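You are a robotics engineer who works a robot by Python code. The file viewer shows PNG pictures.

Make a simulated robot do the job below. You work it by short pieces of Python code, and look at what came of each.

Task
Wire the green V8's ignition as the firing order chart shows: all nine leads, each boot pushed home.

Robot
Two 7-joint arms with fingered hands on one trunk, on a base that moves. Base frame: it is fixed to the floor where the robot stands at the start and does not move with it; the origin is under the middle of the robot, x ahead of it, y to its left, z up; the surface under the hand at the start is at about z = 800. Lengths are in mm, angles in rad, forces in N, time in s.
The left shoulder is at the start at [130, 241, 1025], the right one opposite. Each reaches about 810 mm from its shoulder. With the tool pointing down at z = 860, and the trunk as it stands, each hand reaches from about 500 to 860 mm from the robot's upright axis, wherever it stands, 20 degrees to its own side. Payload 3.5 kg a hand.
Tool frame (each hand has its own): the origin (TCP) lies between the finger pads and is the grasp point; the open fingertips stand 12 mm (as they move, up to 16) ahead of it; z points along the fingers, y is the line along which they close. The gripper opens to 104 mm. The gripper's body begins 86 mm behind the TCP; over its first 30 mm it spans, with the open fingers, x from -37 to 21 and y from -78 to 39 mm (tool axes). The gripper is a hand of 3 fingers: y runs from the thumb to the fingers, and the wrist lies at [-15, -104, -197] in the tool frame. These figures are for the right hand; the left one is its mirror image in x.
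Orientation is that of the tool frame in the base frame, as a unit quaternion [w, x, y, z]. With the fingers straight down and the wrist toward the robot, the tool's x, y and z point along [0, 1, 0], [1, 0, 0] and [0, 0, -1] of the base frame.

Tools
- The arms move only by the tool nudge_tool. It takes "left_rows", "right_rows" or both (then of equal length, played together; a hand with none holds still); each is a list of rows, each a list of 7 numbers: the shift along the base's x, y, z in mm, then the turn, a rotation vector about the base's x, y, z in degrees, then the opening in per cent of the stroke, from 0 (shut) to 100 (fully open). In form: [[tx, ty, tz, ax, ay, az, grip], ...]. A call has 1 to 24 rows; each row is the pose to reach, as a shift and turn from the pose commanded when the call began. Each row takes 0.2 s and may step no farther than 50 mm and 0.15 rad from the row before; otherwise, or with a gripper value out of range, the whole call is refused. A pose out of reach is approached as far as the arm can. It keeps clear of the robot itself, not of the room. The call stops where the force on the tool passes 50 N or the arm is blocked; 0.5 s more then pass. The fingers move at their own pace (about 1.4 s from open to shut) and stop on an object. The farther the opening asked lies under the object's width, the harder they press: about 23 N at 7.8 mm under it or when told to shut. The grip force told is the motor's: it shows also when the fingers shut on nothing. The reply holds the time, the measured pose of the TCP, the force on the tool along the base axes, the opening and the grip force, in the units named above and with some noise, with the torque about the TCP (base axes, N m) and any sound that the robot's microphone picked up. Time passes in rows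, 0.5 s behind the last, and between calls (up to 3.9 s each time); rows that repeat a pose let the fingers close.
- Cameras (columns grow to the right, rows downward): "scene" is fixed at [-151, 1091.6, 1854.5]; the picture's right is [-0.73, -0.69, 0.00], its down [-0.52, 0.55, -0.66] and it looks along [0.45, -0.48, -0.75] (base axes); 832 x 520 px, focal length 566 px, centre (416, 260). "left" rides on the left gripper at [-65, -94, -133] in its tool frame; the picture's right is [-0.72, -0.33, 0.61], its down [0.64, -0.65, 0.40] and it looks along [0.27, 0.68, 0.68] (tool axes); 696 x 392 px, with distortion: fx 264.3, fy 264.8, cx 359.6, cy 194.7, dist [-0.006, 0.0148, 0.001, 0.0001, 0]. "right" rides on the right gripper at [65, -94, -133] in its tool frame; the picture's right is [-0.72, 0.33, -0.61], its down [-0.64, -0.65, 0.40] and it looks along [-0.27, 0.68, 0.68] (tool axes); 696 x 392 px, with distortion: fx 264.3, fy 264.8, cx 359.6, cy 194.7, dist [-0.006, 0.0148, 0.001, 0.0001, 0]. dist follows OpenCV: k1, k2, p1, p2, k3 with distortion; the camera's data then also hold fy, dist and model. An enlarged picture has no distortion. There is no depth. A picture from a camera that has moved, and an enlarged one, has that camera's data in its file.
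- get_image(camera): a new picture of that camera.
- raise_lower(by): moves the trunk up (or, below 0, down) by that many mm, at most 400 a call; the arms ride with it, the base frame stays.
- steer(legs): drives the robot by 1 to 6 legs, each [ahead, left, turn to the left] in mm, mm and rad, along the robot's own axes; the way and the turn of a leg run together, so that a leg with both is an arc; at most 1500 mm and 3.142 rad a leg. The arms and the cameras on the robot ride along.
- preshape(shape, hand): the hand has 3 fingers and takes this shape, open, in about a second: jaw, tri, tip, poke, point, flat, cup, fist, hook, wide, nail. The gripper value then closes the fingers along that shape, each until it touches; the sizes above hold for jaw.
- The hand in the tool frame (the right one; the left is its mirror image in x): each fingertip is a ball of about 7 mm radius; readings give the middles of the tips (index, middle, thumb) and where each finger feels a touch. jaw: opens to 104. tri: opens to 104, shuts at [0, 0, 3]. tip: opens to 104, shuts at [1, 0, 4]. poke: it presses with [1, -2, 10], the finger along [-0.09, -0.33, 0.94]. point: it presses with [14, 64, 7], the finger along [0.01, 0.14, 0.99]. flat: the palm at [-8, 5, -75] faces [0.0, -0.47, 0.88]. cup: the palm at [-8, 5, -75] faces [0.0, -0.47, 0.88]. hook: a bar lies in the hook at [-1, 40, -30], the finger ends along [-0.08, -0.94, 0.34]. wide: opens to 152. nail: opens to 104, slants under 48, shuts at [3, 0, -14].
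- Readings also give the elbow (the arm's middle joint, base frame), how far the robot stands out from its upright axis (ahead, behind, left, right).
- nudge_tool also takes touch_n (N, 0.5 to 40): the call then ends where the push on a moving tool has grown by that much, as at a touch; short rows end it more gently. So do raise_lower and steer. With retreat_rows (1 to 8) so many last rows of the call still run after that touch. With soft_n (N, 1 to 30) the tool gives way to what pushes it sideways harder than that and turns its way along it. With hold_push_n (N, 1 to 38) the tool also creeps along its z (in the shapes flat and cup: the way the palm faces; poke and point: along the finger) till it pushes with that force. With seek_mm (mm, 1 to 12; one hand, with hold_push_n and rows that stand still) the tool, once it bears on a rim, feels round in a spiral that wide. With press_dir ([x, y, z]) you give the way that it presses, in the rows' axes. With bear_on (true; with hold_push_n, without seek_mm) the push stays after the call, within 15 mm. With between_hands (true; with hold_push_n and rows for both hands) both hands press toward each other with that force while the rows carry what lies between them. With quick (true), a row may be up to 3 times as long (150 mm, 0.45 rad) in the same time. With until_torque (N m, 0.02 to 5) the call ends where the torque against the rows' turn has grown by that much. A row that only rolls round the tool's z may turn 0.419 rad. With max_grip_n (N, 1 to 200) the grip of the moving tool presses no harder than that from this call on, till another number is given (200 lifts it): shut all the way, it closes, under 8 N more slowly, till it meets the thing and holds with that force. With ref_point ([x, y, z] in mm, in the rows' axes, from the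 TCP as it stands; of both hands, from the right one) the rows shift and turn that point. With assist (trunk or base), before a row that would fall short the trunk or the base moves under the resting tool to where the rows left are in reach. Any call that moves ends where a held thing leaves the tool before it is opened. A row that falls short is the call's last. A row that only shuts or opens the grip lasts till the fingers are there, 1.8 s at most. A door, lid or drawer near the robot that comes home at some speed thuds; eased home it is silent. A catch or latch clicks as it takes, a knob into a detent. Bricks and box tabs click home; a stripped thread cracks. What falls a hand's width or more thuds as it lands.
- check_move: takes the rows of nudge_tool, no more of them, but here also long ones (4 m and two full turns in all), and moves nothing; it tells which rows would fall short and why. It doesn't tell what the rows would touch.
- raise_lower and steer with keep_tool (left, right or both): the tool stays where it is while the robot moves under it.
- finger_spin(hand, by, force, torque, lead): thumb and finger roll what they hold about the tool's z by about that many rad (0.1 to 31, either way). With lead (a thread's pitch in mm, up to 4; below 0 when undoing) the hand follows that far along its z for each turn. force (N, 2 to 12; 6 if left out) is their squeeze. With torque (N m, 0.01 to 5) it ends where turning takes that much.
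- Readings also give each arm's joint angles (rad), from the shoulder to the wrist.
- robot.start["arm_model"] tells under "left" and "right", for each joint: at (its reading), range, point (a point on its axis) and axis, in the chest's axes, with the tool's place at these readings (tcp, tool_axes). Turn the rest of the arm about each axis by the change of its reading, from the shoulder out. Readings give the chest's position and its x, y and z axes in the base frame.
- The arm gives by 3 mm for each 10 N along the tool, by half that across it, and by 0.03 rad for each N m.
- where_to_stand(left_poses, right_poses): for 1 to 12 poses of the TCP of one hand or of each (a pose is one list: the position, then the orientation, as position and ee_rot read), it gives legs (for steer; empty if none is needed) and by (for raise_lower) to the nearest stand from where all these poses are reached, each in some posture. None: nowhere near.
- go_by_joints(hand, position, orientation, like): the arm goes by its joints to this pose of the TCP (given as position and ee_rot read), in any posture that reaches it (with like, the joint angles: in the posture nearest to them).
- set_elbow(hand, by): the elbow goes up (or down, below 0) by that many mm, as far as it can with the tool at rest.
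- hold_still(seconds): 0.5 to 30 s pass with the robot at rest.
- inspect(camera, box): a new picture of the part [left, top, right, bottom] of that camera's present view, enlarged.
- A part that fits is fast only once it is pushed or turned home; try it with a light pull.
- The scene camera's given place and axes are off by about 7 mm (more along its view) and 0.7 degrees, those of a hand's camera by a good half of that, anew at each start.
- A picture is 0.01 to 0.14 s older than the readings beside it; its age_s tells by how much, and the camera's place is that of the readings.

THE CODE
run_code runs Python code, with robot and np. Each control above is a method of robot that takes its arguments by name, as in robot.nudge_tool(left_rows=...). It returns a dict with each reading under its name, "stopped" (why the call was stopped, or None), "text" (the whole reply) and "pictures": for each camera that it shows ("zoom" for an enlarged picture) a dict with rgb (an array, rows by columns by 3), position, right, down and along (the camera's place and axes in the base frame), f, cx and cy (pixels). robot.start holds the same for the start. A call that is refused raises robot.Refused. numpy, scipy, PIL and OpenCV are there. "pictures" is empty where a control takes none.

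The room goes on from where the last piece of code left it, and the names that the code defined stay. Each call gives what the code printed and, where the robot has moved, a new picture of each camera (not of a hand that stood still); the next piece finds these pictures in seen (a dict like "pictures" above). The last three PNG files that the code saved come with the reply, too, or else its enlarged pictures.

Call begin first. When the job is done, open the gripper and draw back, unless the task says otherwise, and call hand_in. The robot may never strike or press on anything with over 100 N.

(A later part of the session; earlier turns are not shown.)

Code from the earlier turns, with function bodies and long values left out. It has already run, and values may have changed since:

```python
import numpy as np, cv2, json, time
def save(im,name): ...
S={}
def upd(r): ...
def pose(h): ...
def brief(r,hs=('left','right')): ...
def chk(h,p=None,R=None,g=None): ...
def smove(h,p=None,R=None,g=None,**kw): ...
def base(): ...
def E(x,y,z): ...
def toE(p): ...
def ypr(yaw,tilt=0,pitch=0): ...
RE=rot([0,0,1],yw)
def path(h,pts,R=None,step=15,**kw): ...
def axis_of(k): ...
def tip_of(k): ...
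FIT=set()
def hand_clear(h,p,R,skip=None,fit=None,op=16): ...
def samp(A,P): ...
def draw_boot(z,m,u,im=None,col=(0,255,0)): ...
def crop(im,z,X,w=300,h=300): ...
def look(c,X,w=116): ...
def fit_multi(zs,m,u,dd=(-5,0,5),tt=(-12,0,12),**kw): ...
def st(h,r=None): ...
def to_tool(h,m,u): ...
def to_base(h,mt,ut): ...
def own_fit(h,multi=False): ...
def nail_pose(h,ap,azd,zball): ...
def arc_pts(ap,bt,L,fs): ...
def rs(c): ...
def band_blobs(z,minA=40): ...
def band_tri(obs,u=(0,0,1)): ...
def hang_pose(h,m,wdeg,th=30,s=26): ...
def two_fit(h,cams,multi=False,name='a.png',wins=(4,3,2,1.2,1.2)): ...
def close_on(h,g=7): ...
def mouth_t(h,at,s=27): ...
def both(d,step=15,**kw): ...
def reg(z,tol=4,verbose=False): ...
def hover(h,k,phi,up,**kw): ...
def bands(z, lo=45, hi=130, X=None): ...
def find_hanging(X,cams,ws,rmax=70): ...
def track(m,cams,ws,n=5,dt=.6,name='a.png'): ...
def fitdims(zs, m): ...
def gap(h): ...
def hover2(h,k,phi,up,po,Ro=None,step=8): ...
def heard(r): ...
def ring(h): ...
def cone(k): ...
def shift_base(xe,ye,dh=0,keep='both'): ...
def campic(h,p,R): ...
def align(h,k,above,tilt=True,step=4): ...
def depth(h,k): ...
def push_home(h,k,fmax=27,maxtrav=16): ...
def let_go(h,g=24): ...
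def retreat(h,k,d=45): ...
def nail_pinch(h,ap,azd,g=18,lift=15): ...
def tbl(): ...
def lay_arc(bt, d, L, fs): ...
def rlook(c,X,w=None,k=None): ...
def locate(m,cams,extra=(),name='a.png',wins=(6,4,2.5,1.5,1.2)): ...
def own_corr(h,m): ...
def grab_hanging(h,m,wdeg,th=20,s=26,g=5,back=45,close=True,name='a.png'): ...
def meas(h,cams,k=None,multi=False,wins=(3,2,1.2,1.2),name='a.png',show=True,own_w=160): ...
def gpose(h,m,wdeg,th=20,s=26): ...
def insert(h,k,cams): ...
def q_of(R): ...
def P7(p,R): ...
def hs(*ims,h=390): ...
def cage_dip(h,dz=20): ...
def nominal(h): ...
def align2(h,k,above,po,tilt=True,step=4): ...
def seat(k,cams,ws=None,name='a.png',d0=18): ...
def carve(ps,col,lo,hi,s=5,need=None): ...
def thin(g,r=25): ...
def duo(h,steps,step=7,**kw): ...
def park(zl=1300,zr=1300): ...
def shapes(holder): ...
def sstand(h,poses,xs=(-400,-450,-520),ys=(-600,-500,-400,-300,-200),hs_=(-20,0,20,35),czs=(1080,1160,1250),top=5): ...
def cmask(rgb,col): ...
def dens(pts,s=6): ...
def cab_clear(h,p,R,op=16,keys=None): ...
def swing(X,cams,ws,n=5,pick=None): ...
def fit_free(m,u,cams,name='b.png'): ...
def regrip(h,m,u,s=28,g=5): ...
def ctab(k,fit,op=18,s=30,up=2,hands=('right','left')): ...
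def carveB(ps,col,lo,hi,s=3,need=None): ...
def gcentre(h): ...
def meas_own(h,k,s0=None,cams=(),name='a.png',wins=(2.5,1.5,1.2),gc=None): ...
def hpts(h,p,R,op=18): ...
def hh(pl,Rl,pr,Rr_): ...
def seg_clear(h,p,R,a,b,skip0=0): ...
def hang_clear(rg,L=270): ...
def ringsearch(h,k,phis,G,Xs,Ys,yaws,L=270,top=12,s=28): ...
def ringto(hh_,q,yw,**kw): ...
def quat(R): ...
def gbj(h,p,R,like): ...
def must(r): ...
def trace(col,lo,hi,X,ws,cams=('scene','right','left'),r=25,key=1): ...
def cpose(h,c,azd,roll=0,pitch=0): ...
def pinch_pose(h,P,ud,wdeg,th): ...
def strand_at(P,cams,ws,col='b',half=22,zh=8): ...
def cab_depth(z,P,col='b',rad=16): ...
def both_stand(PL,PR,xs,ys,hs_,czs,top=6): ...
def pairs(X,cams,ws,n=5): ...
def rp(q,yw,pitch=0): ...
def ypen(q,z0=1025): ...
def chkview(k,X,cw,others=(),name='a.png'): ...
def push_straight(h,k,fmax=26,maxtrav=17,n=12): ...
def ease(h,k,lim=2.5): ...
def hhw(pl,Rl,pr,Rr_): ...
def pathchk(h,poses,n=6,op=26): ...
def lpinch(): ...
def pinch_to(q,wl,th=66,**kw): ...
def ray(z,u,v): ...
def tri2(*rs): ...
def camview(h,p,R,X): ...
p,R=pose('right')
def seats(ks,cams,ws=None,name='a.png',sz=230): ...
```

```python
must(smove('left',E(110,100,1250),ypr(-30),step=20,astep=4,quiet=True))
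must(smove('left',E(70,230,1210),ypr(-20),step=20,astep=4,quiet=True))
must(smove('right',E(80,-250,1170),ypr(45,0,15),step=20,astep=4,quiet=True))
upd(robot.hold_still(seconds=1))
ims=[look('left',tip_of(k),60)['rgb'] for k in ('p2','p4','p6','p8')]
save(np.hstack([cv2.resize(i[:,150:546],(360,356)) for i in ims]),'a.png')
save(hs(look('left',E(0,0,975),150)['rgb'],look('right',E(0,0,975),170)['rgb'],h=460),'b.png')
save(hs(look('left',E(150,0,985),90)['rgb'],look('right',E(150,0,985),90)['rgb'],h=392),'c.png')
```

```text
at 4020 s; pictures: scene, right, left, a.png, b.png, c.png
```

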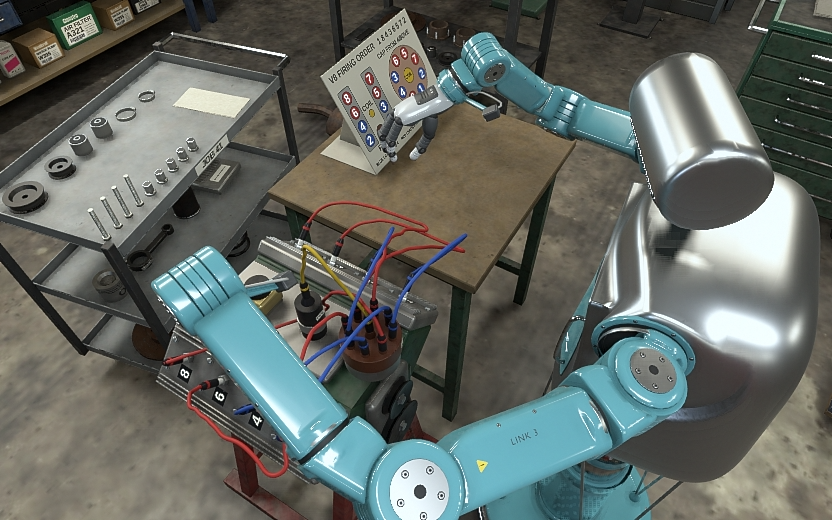

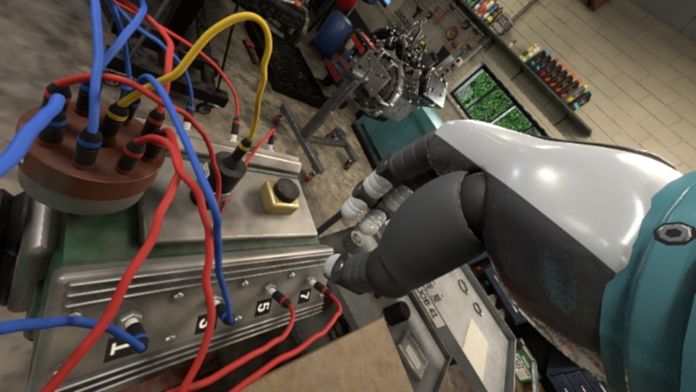

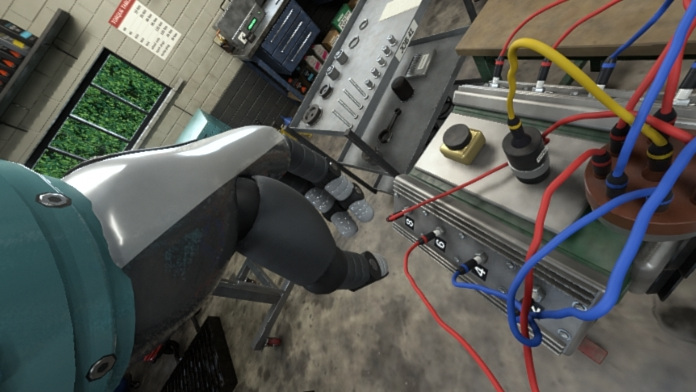

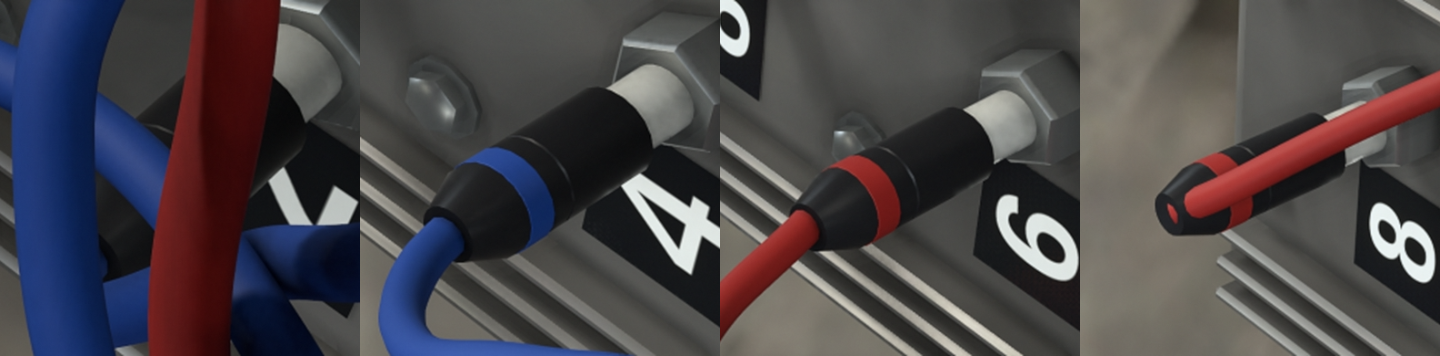

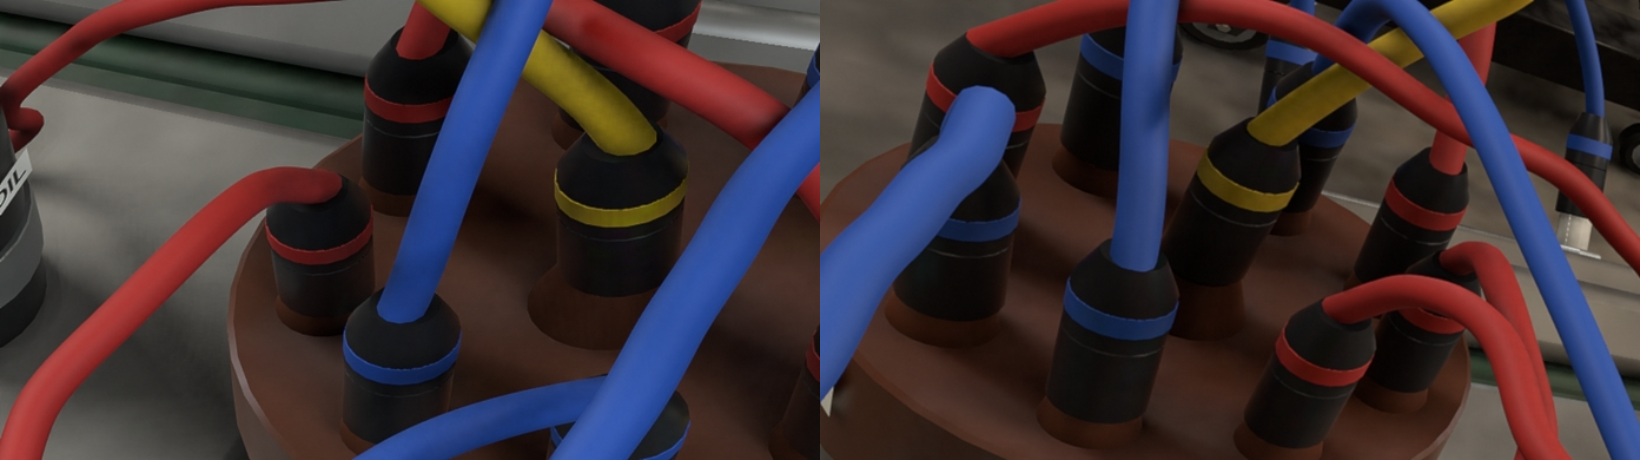

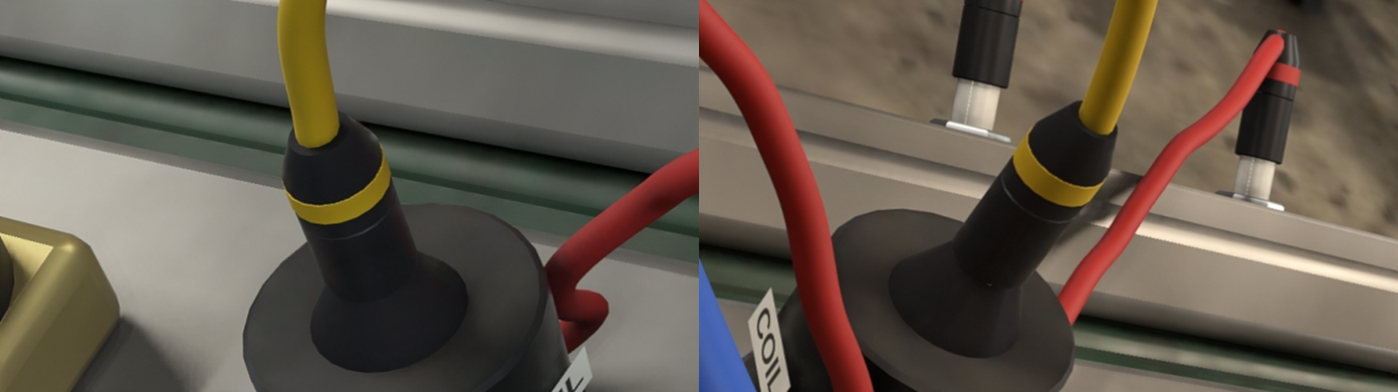

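```python
seats(('c1','c2','c7','c5','c6'),('right','left','scene'),{'right':100,'left':100,'scene':60},name='a.png',sz=260)
seats(('c3','c4','c8','cC','coil'),('right','left','scene'),{'right':100,'left':100,'scene':60},name='b.png',sz=260)
```

```text
c1 depth 18.3 lateral [-0.8  0.4  0. ] tilt 2.9 [(49, 62), (0, 0), (71, 91)]
c2 depth 18.2 lateral [-0.5  0.1  0. ] tilt 4.3 [(86, 91), (0, 4), (58, 75)]
c7 depth 18.2 lateral [-0.6  0.5  0. ] tilt 3.1 [(71, 86), (8, 29), (65, 71)]
c5 depth 18.7 lateral [-0.3  1.1  0. ] tilt 3.5 [(49, 64), (46, 56), (31, 52)]
c6 depth 18.4 lateral [-0.5  0.5  0. ] tilt 2.8 [(71, 79), (25, 75), (49, 53)]
c3 depth 17.2 lateral [-1.   1.6  0. ] tilt 4.8 [(28, 54), (41, 72), (36, 44)]
c4 depth 18.6 lateral [-0.5 -0.3  0. ] tilt 5.0 [(49, 52), (15, 29), (66, 88)]
c8 depth 18.5 lateral [-0.8  0.1  0. ] tilt 3.0 [(60, 63), (4, 8), (64, 89)]
cC depth 17.8 lateral [-1.1  0.5  0. ] tilt 6.3 [(68, 92), (39, 75), (54, 67)]
coil depth 18.2 lateral [-0.5  0.9  0. ] tilt 0.1 [(65, 83), (48, 79), (72, 86)]
at 4020 s; pictures: a.png, b.png
```

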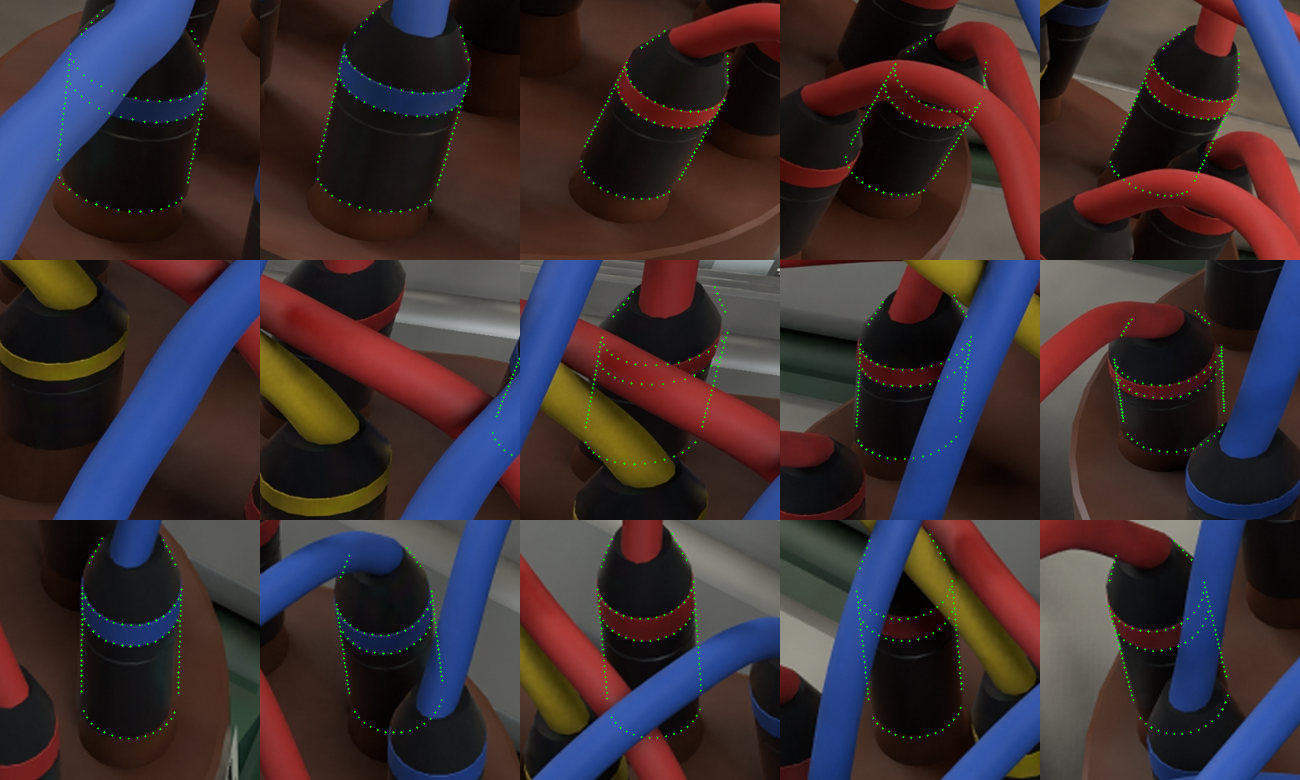

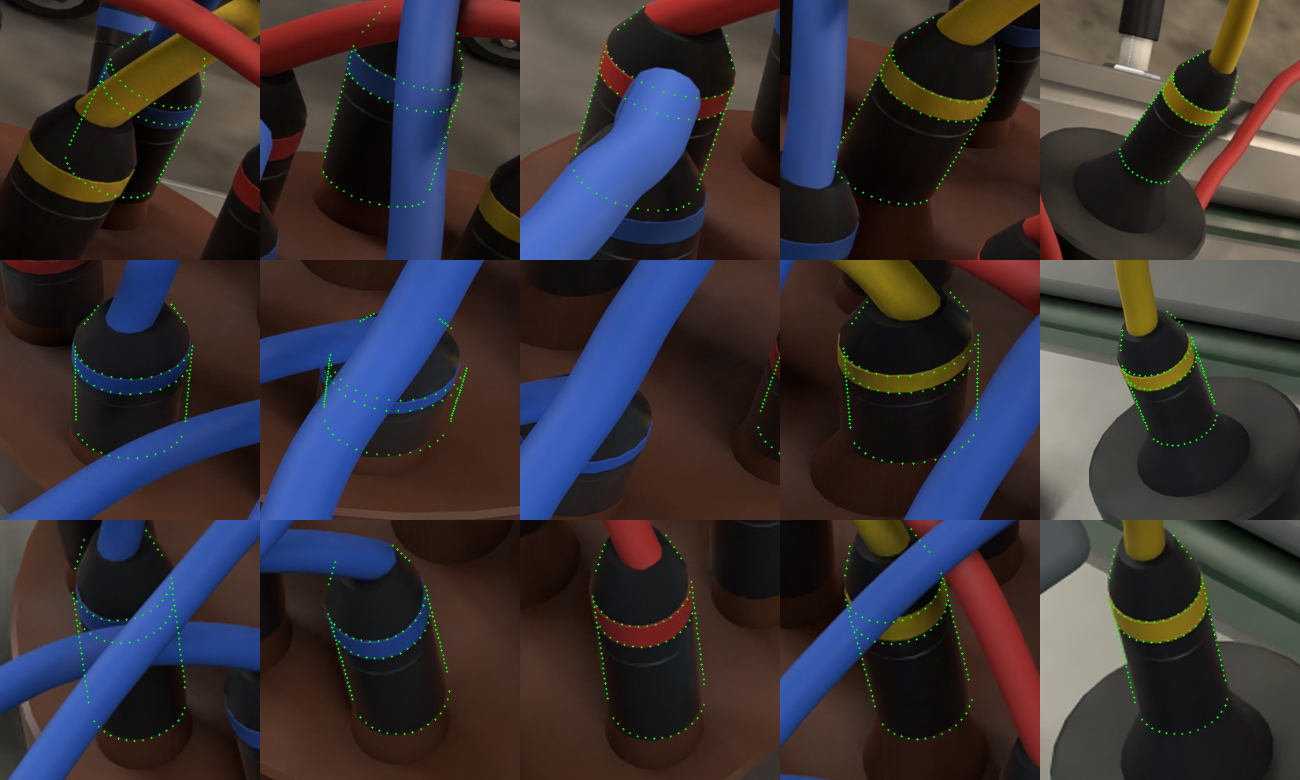

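```python
must(smove('left',E(0,200,1300),None,g=100,step=20,quiet=True,max_grip_n=200))
must(smove('right',E(40,-240,1290),None,g=100,step=20,quiet=True))
zt=look('right',E(20,-20,1000),300)
b=base()
r=upd(robot.steer(legs=[[-300,0,0]]));brief(r)
upd(robot.hold_still(seconds=3))
for h in ('left','right'): print(h,toE(pose(h)[0]).round(),S[h+'_grip_width'],S[h+'_contact_force'])
z=upd(robot.inspect(camera='scene',box=[300,0,470,180]))['pictures']['zoom'];save(z['rgb'],'a.png')
z=upd(robot.inspect(camera='scene',box=[140,190,500,490]))['pictures']['zoom'];save(cv2.resize(z['rgb'],None,fx=1.6,fy=1.6,interpolation=cv2.INTER_CUBIC),'b.png')
save(hs(zt['rgb'],look('scene',E(0,0,1010),110)['rgb'],h=480),'c.png')
```

```text
stop=None | l p=[-14.3, 823.3, 1298.9] F=[-0.4, 0.6, 0.4] w=99.1 g=0.1 | r p=[121.1, 404.9, 1291.7] F=[-0.7, -0.2, 0.2] w=98.8 g=0.1
left [-301.  173. 1298.] 99.1 [0.1, 0.3, -0.3]
right [-259. -265. 1291.] 98.8 [0.7, 1.3, 0.1]
at 4028 s; pictures: scene, right, left, a.png, b.png, c.png
```

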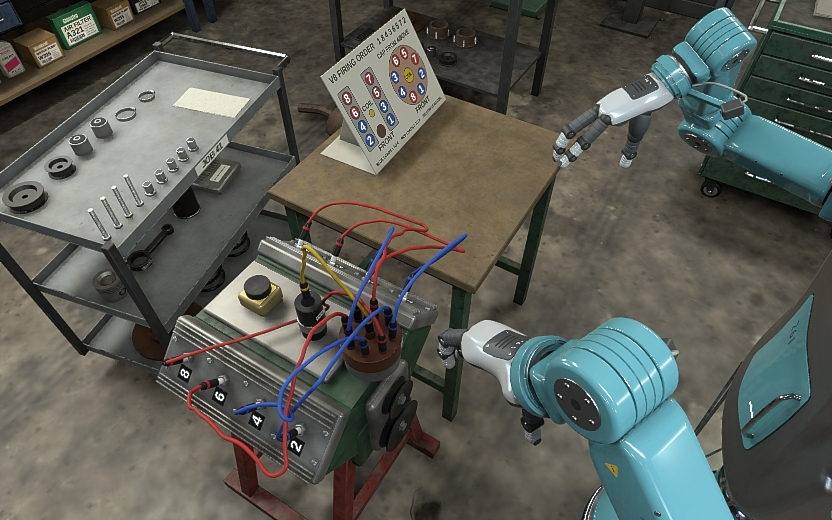

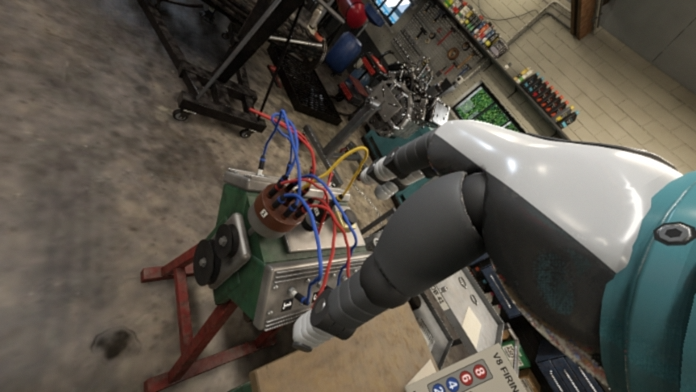

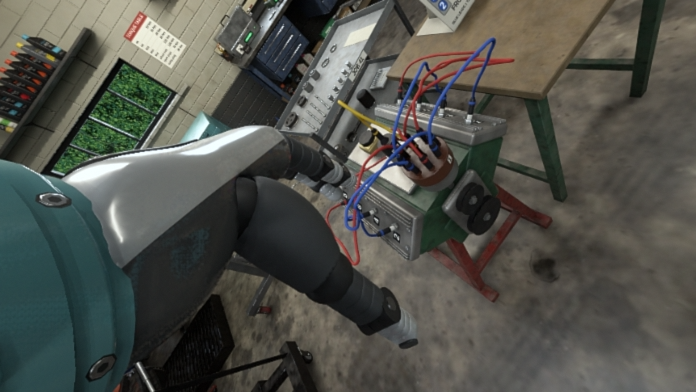

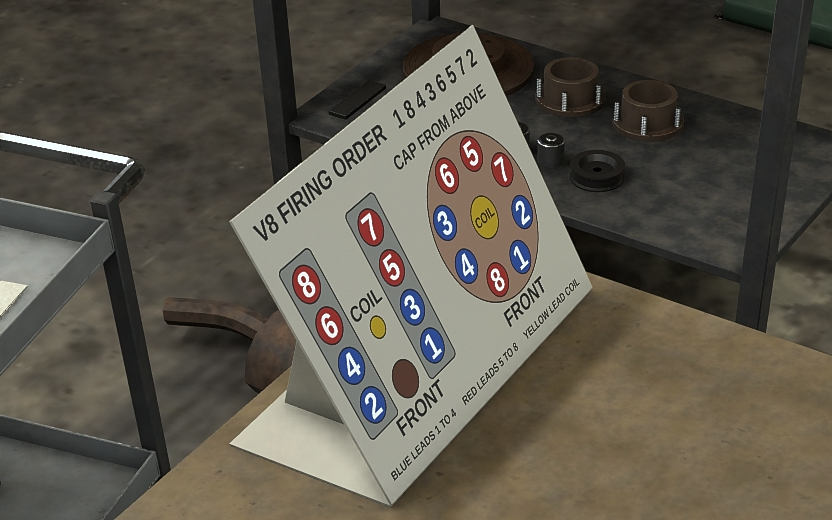

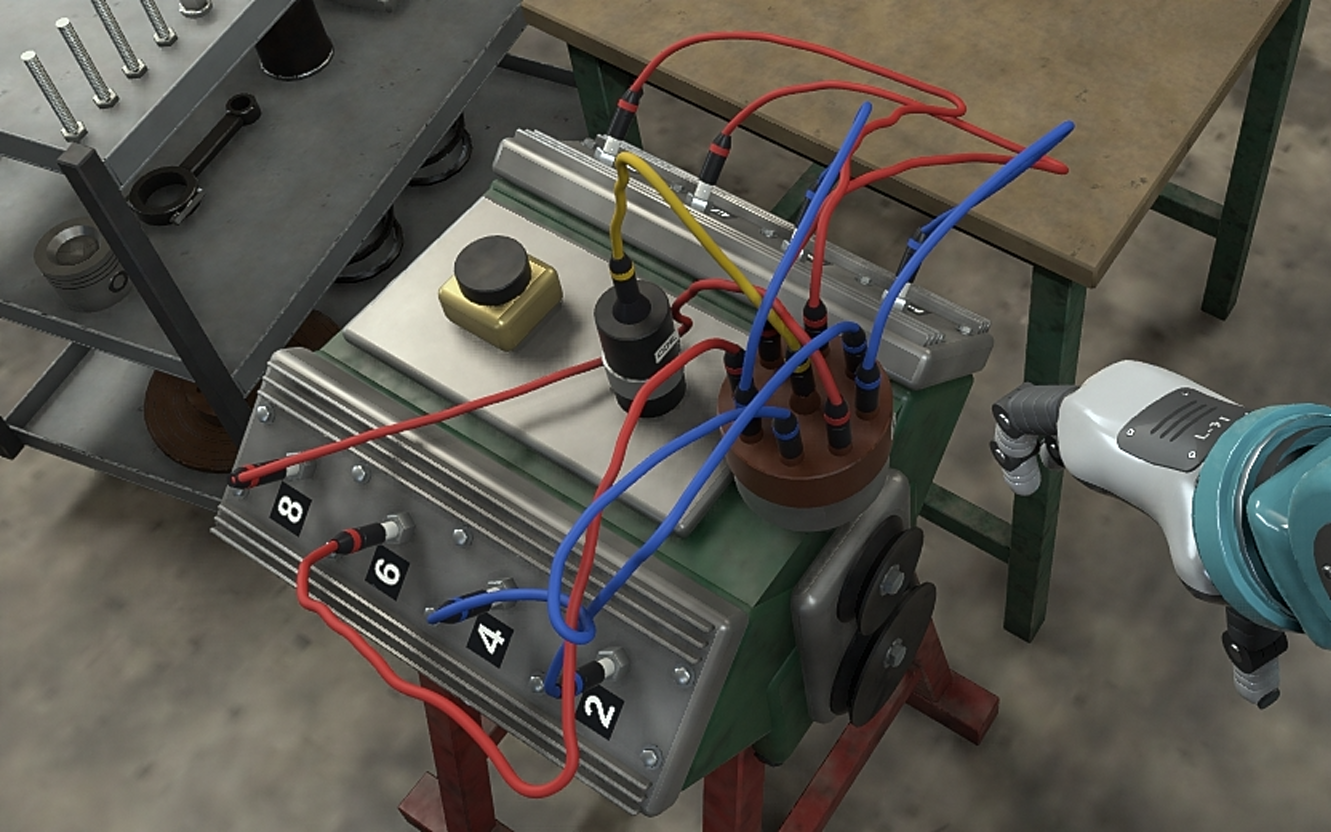

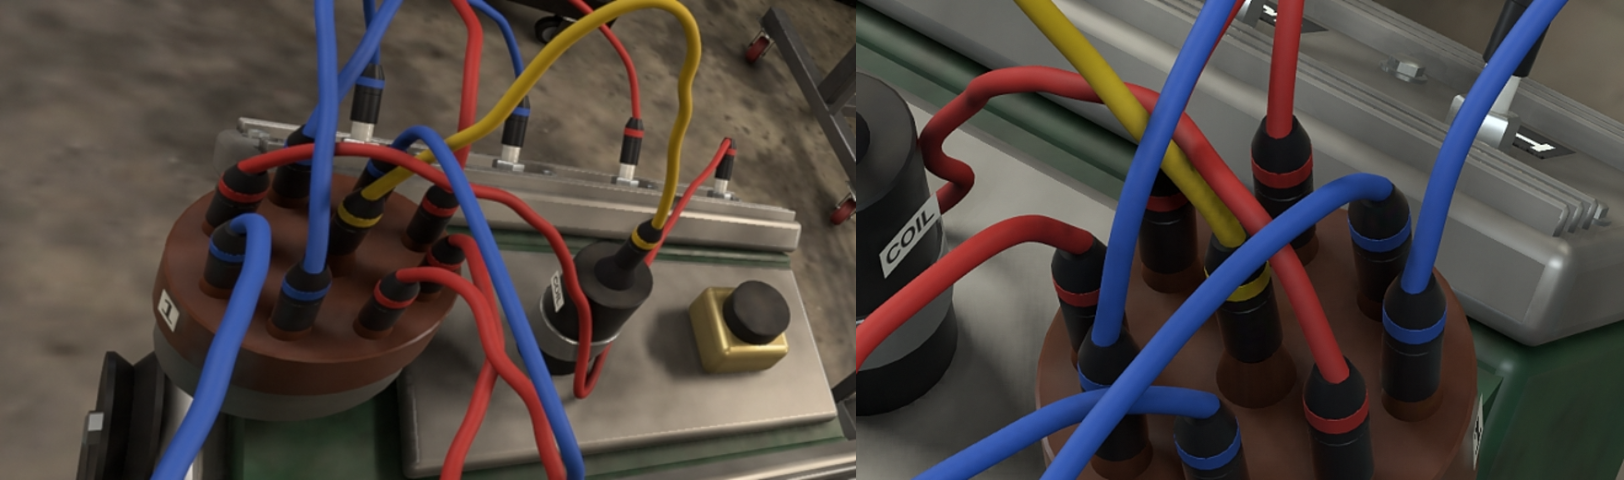

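Request:
hand_in()

```text
Handed in.
```

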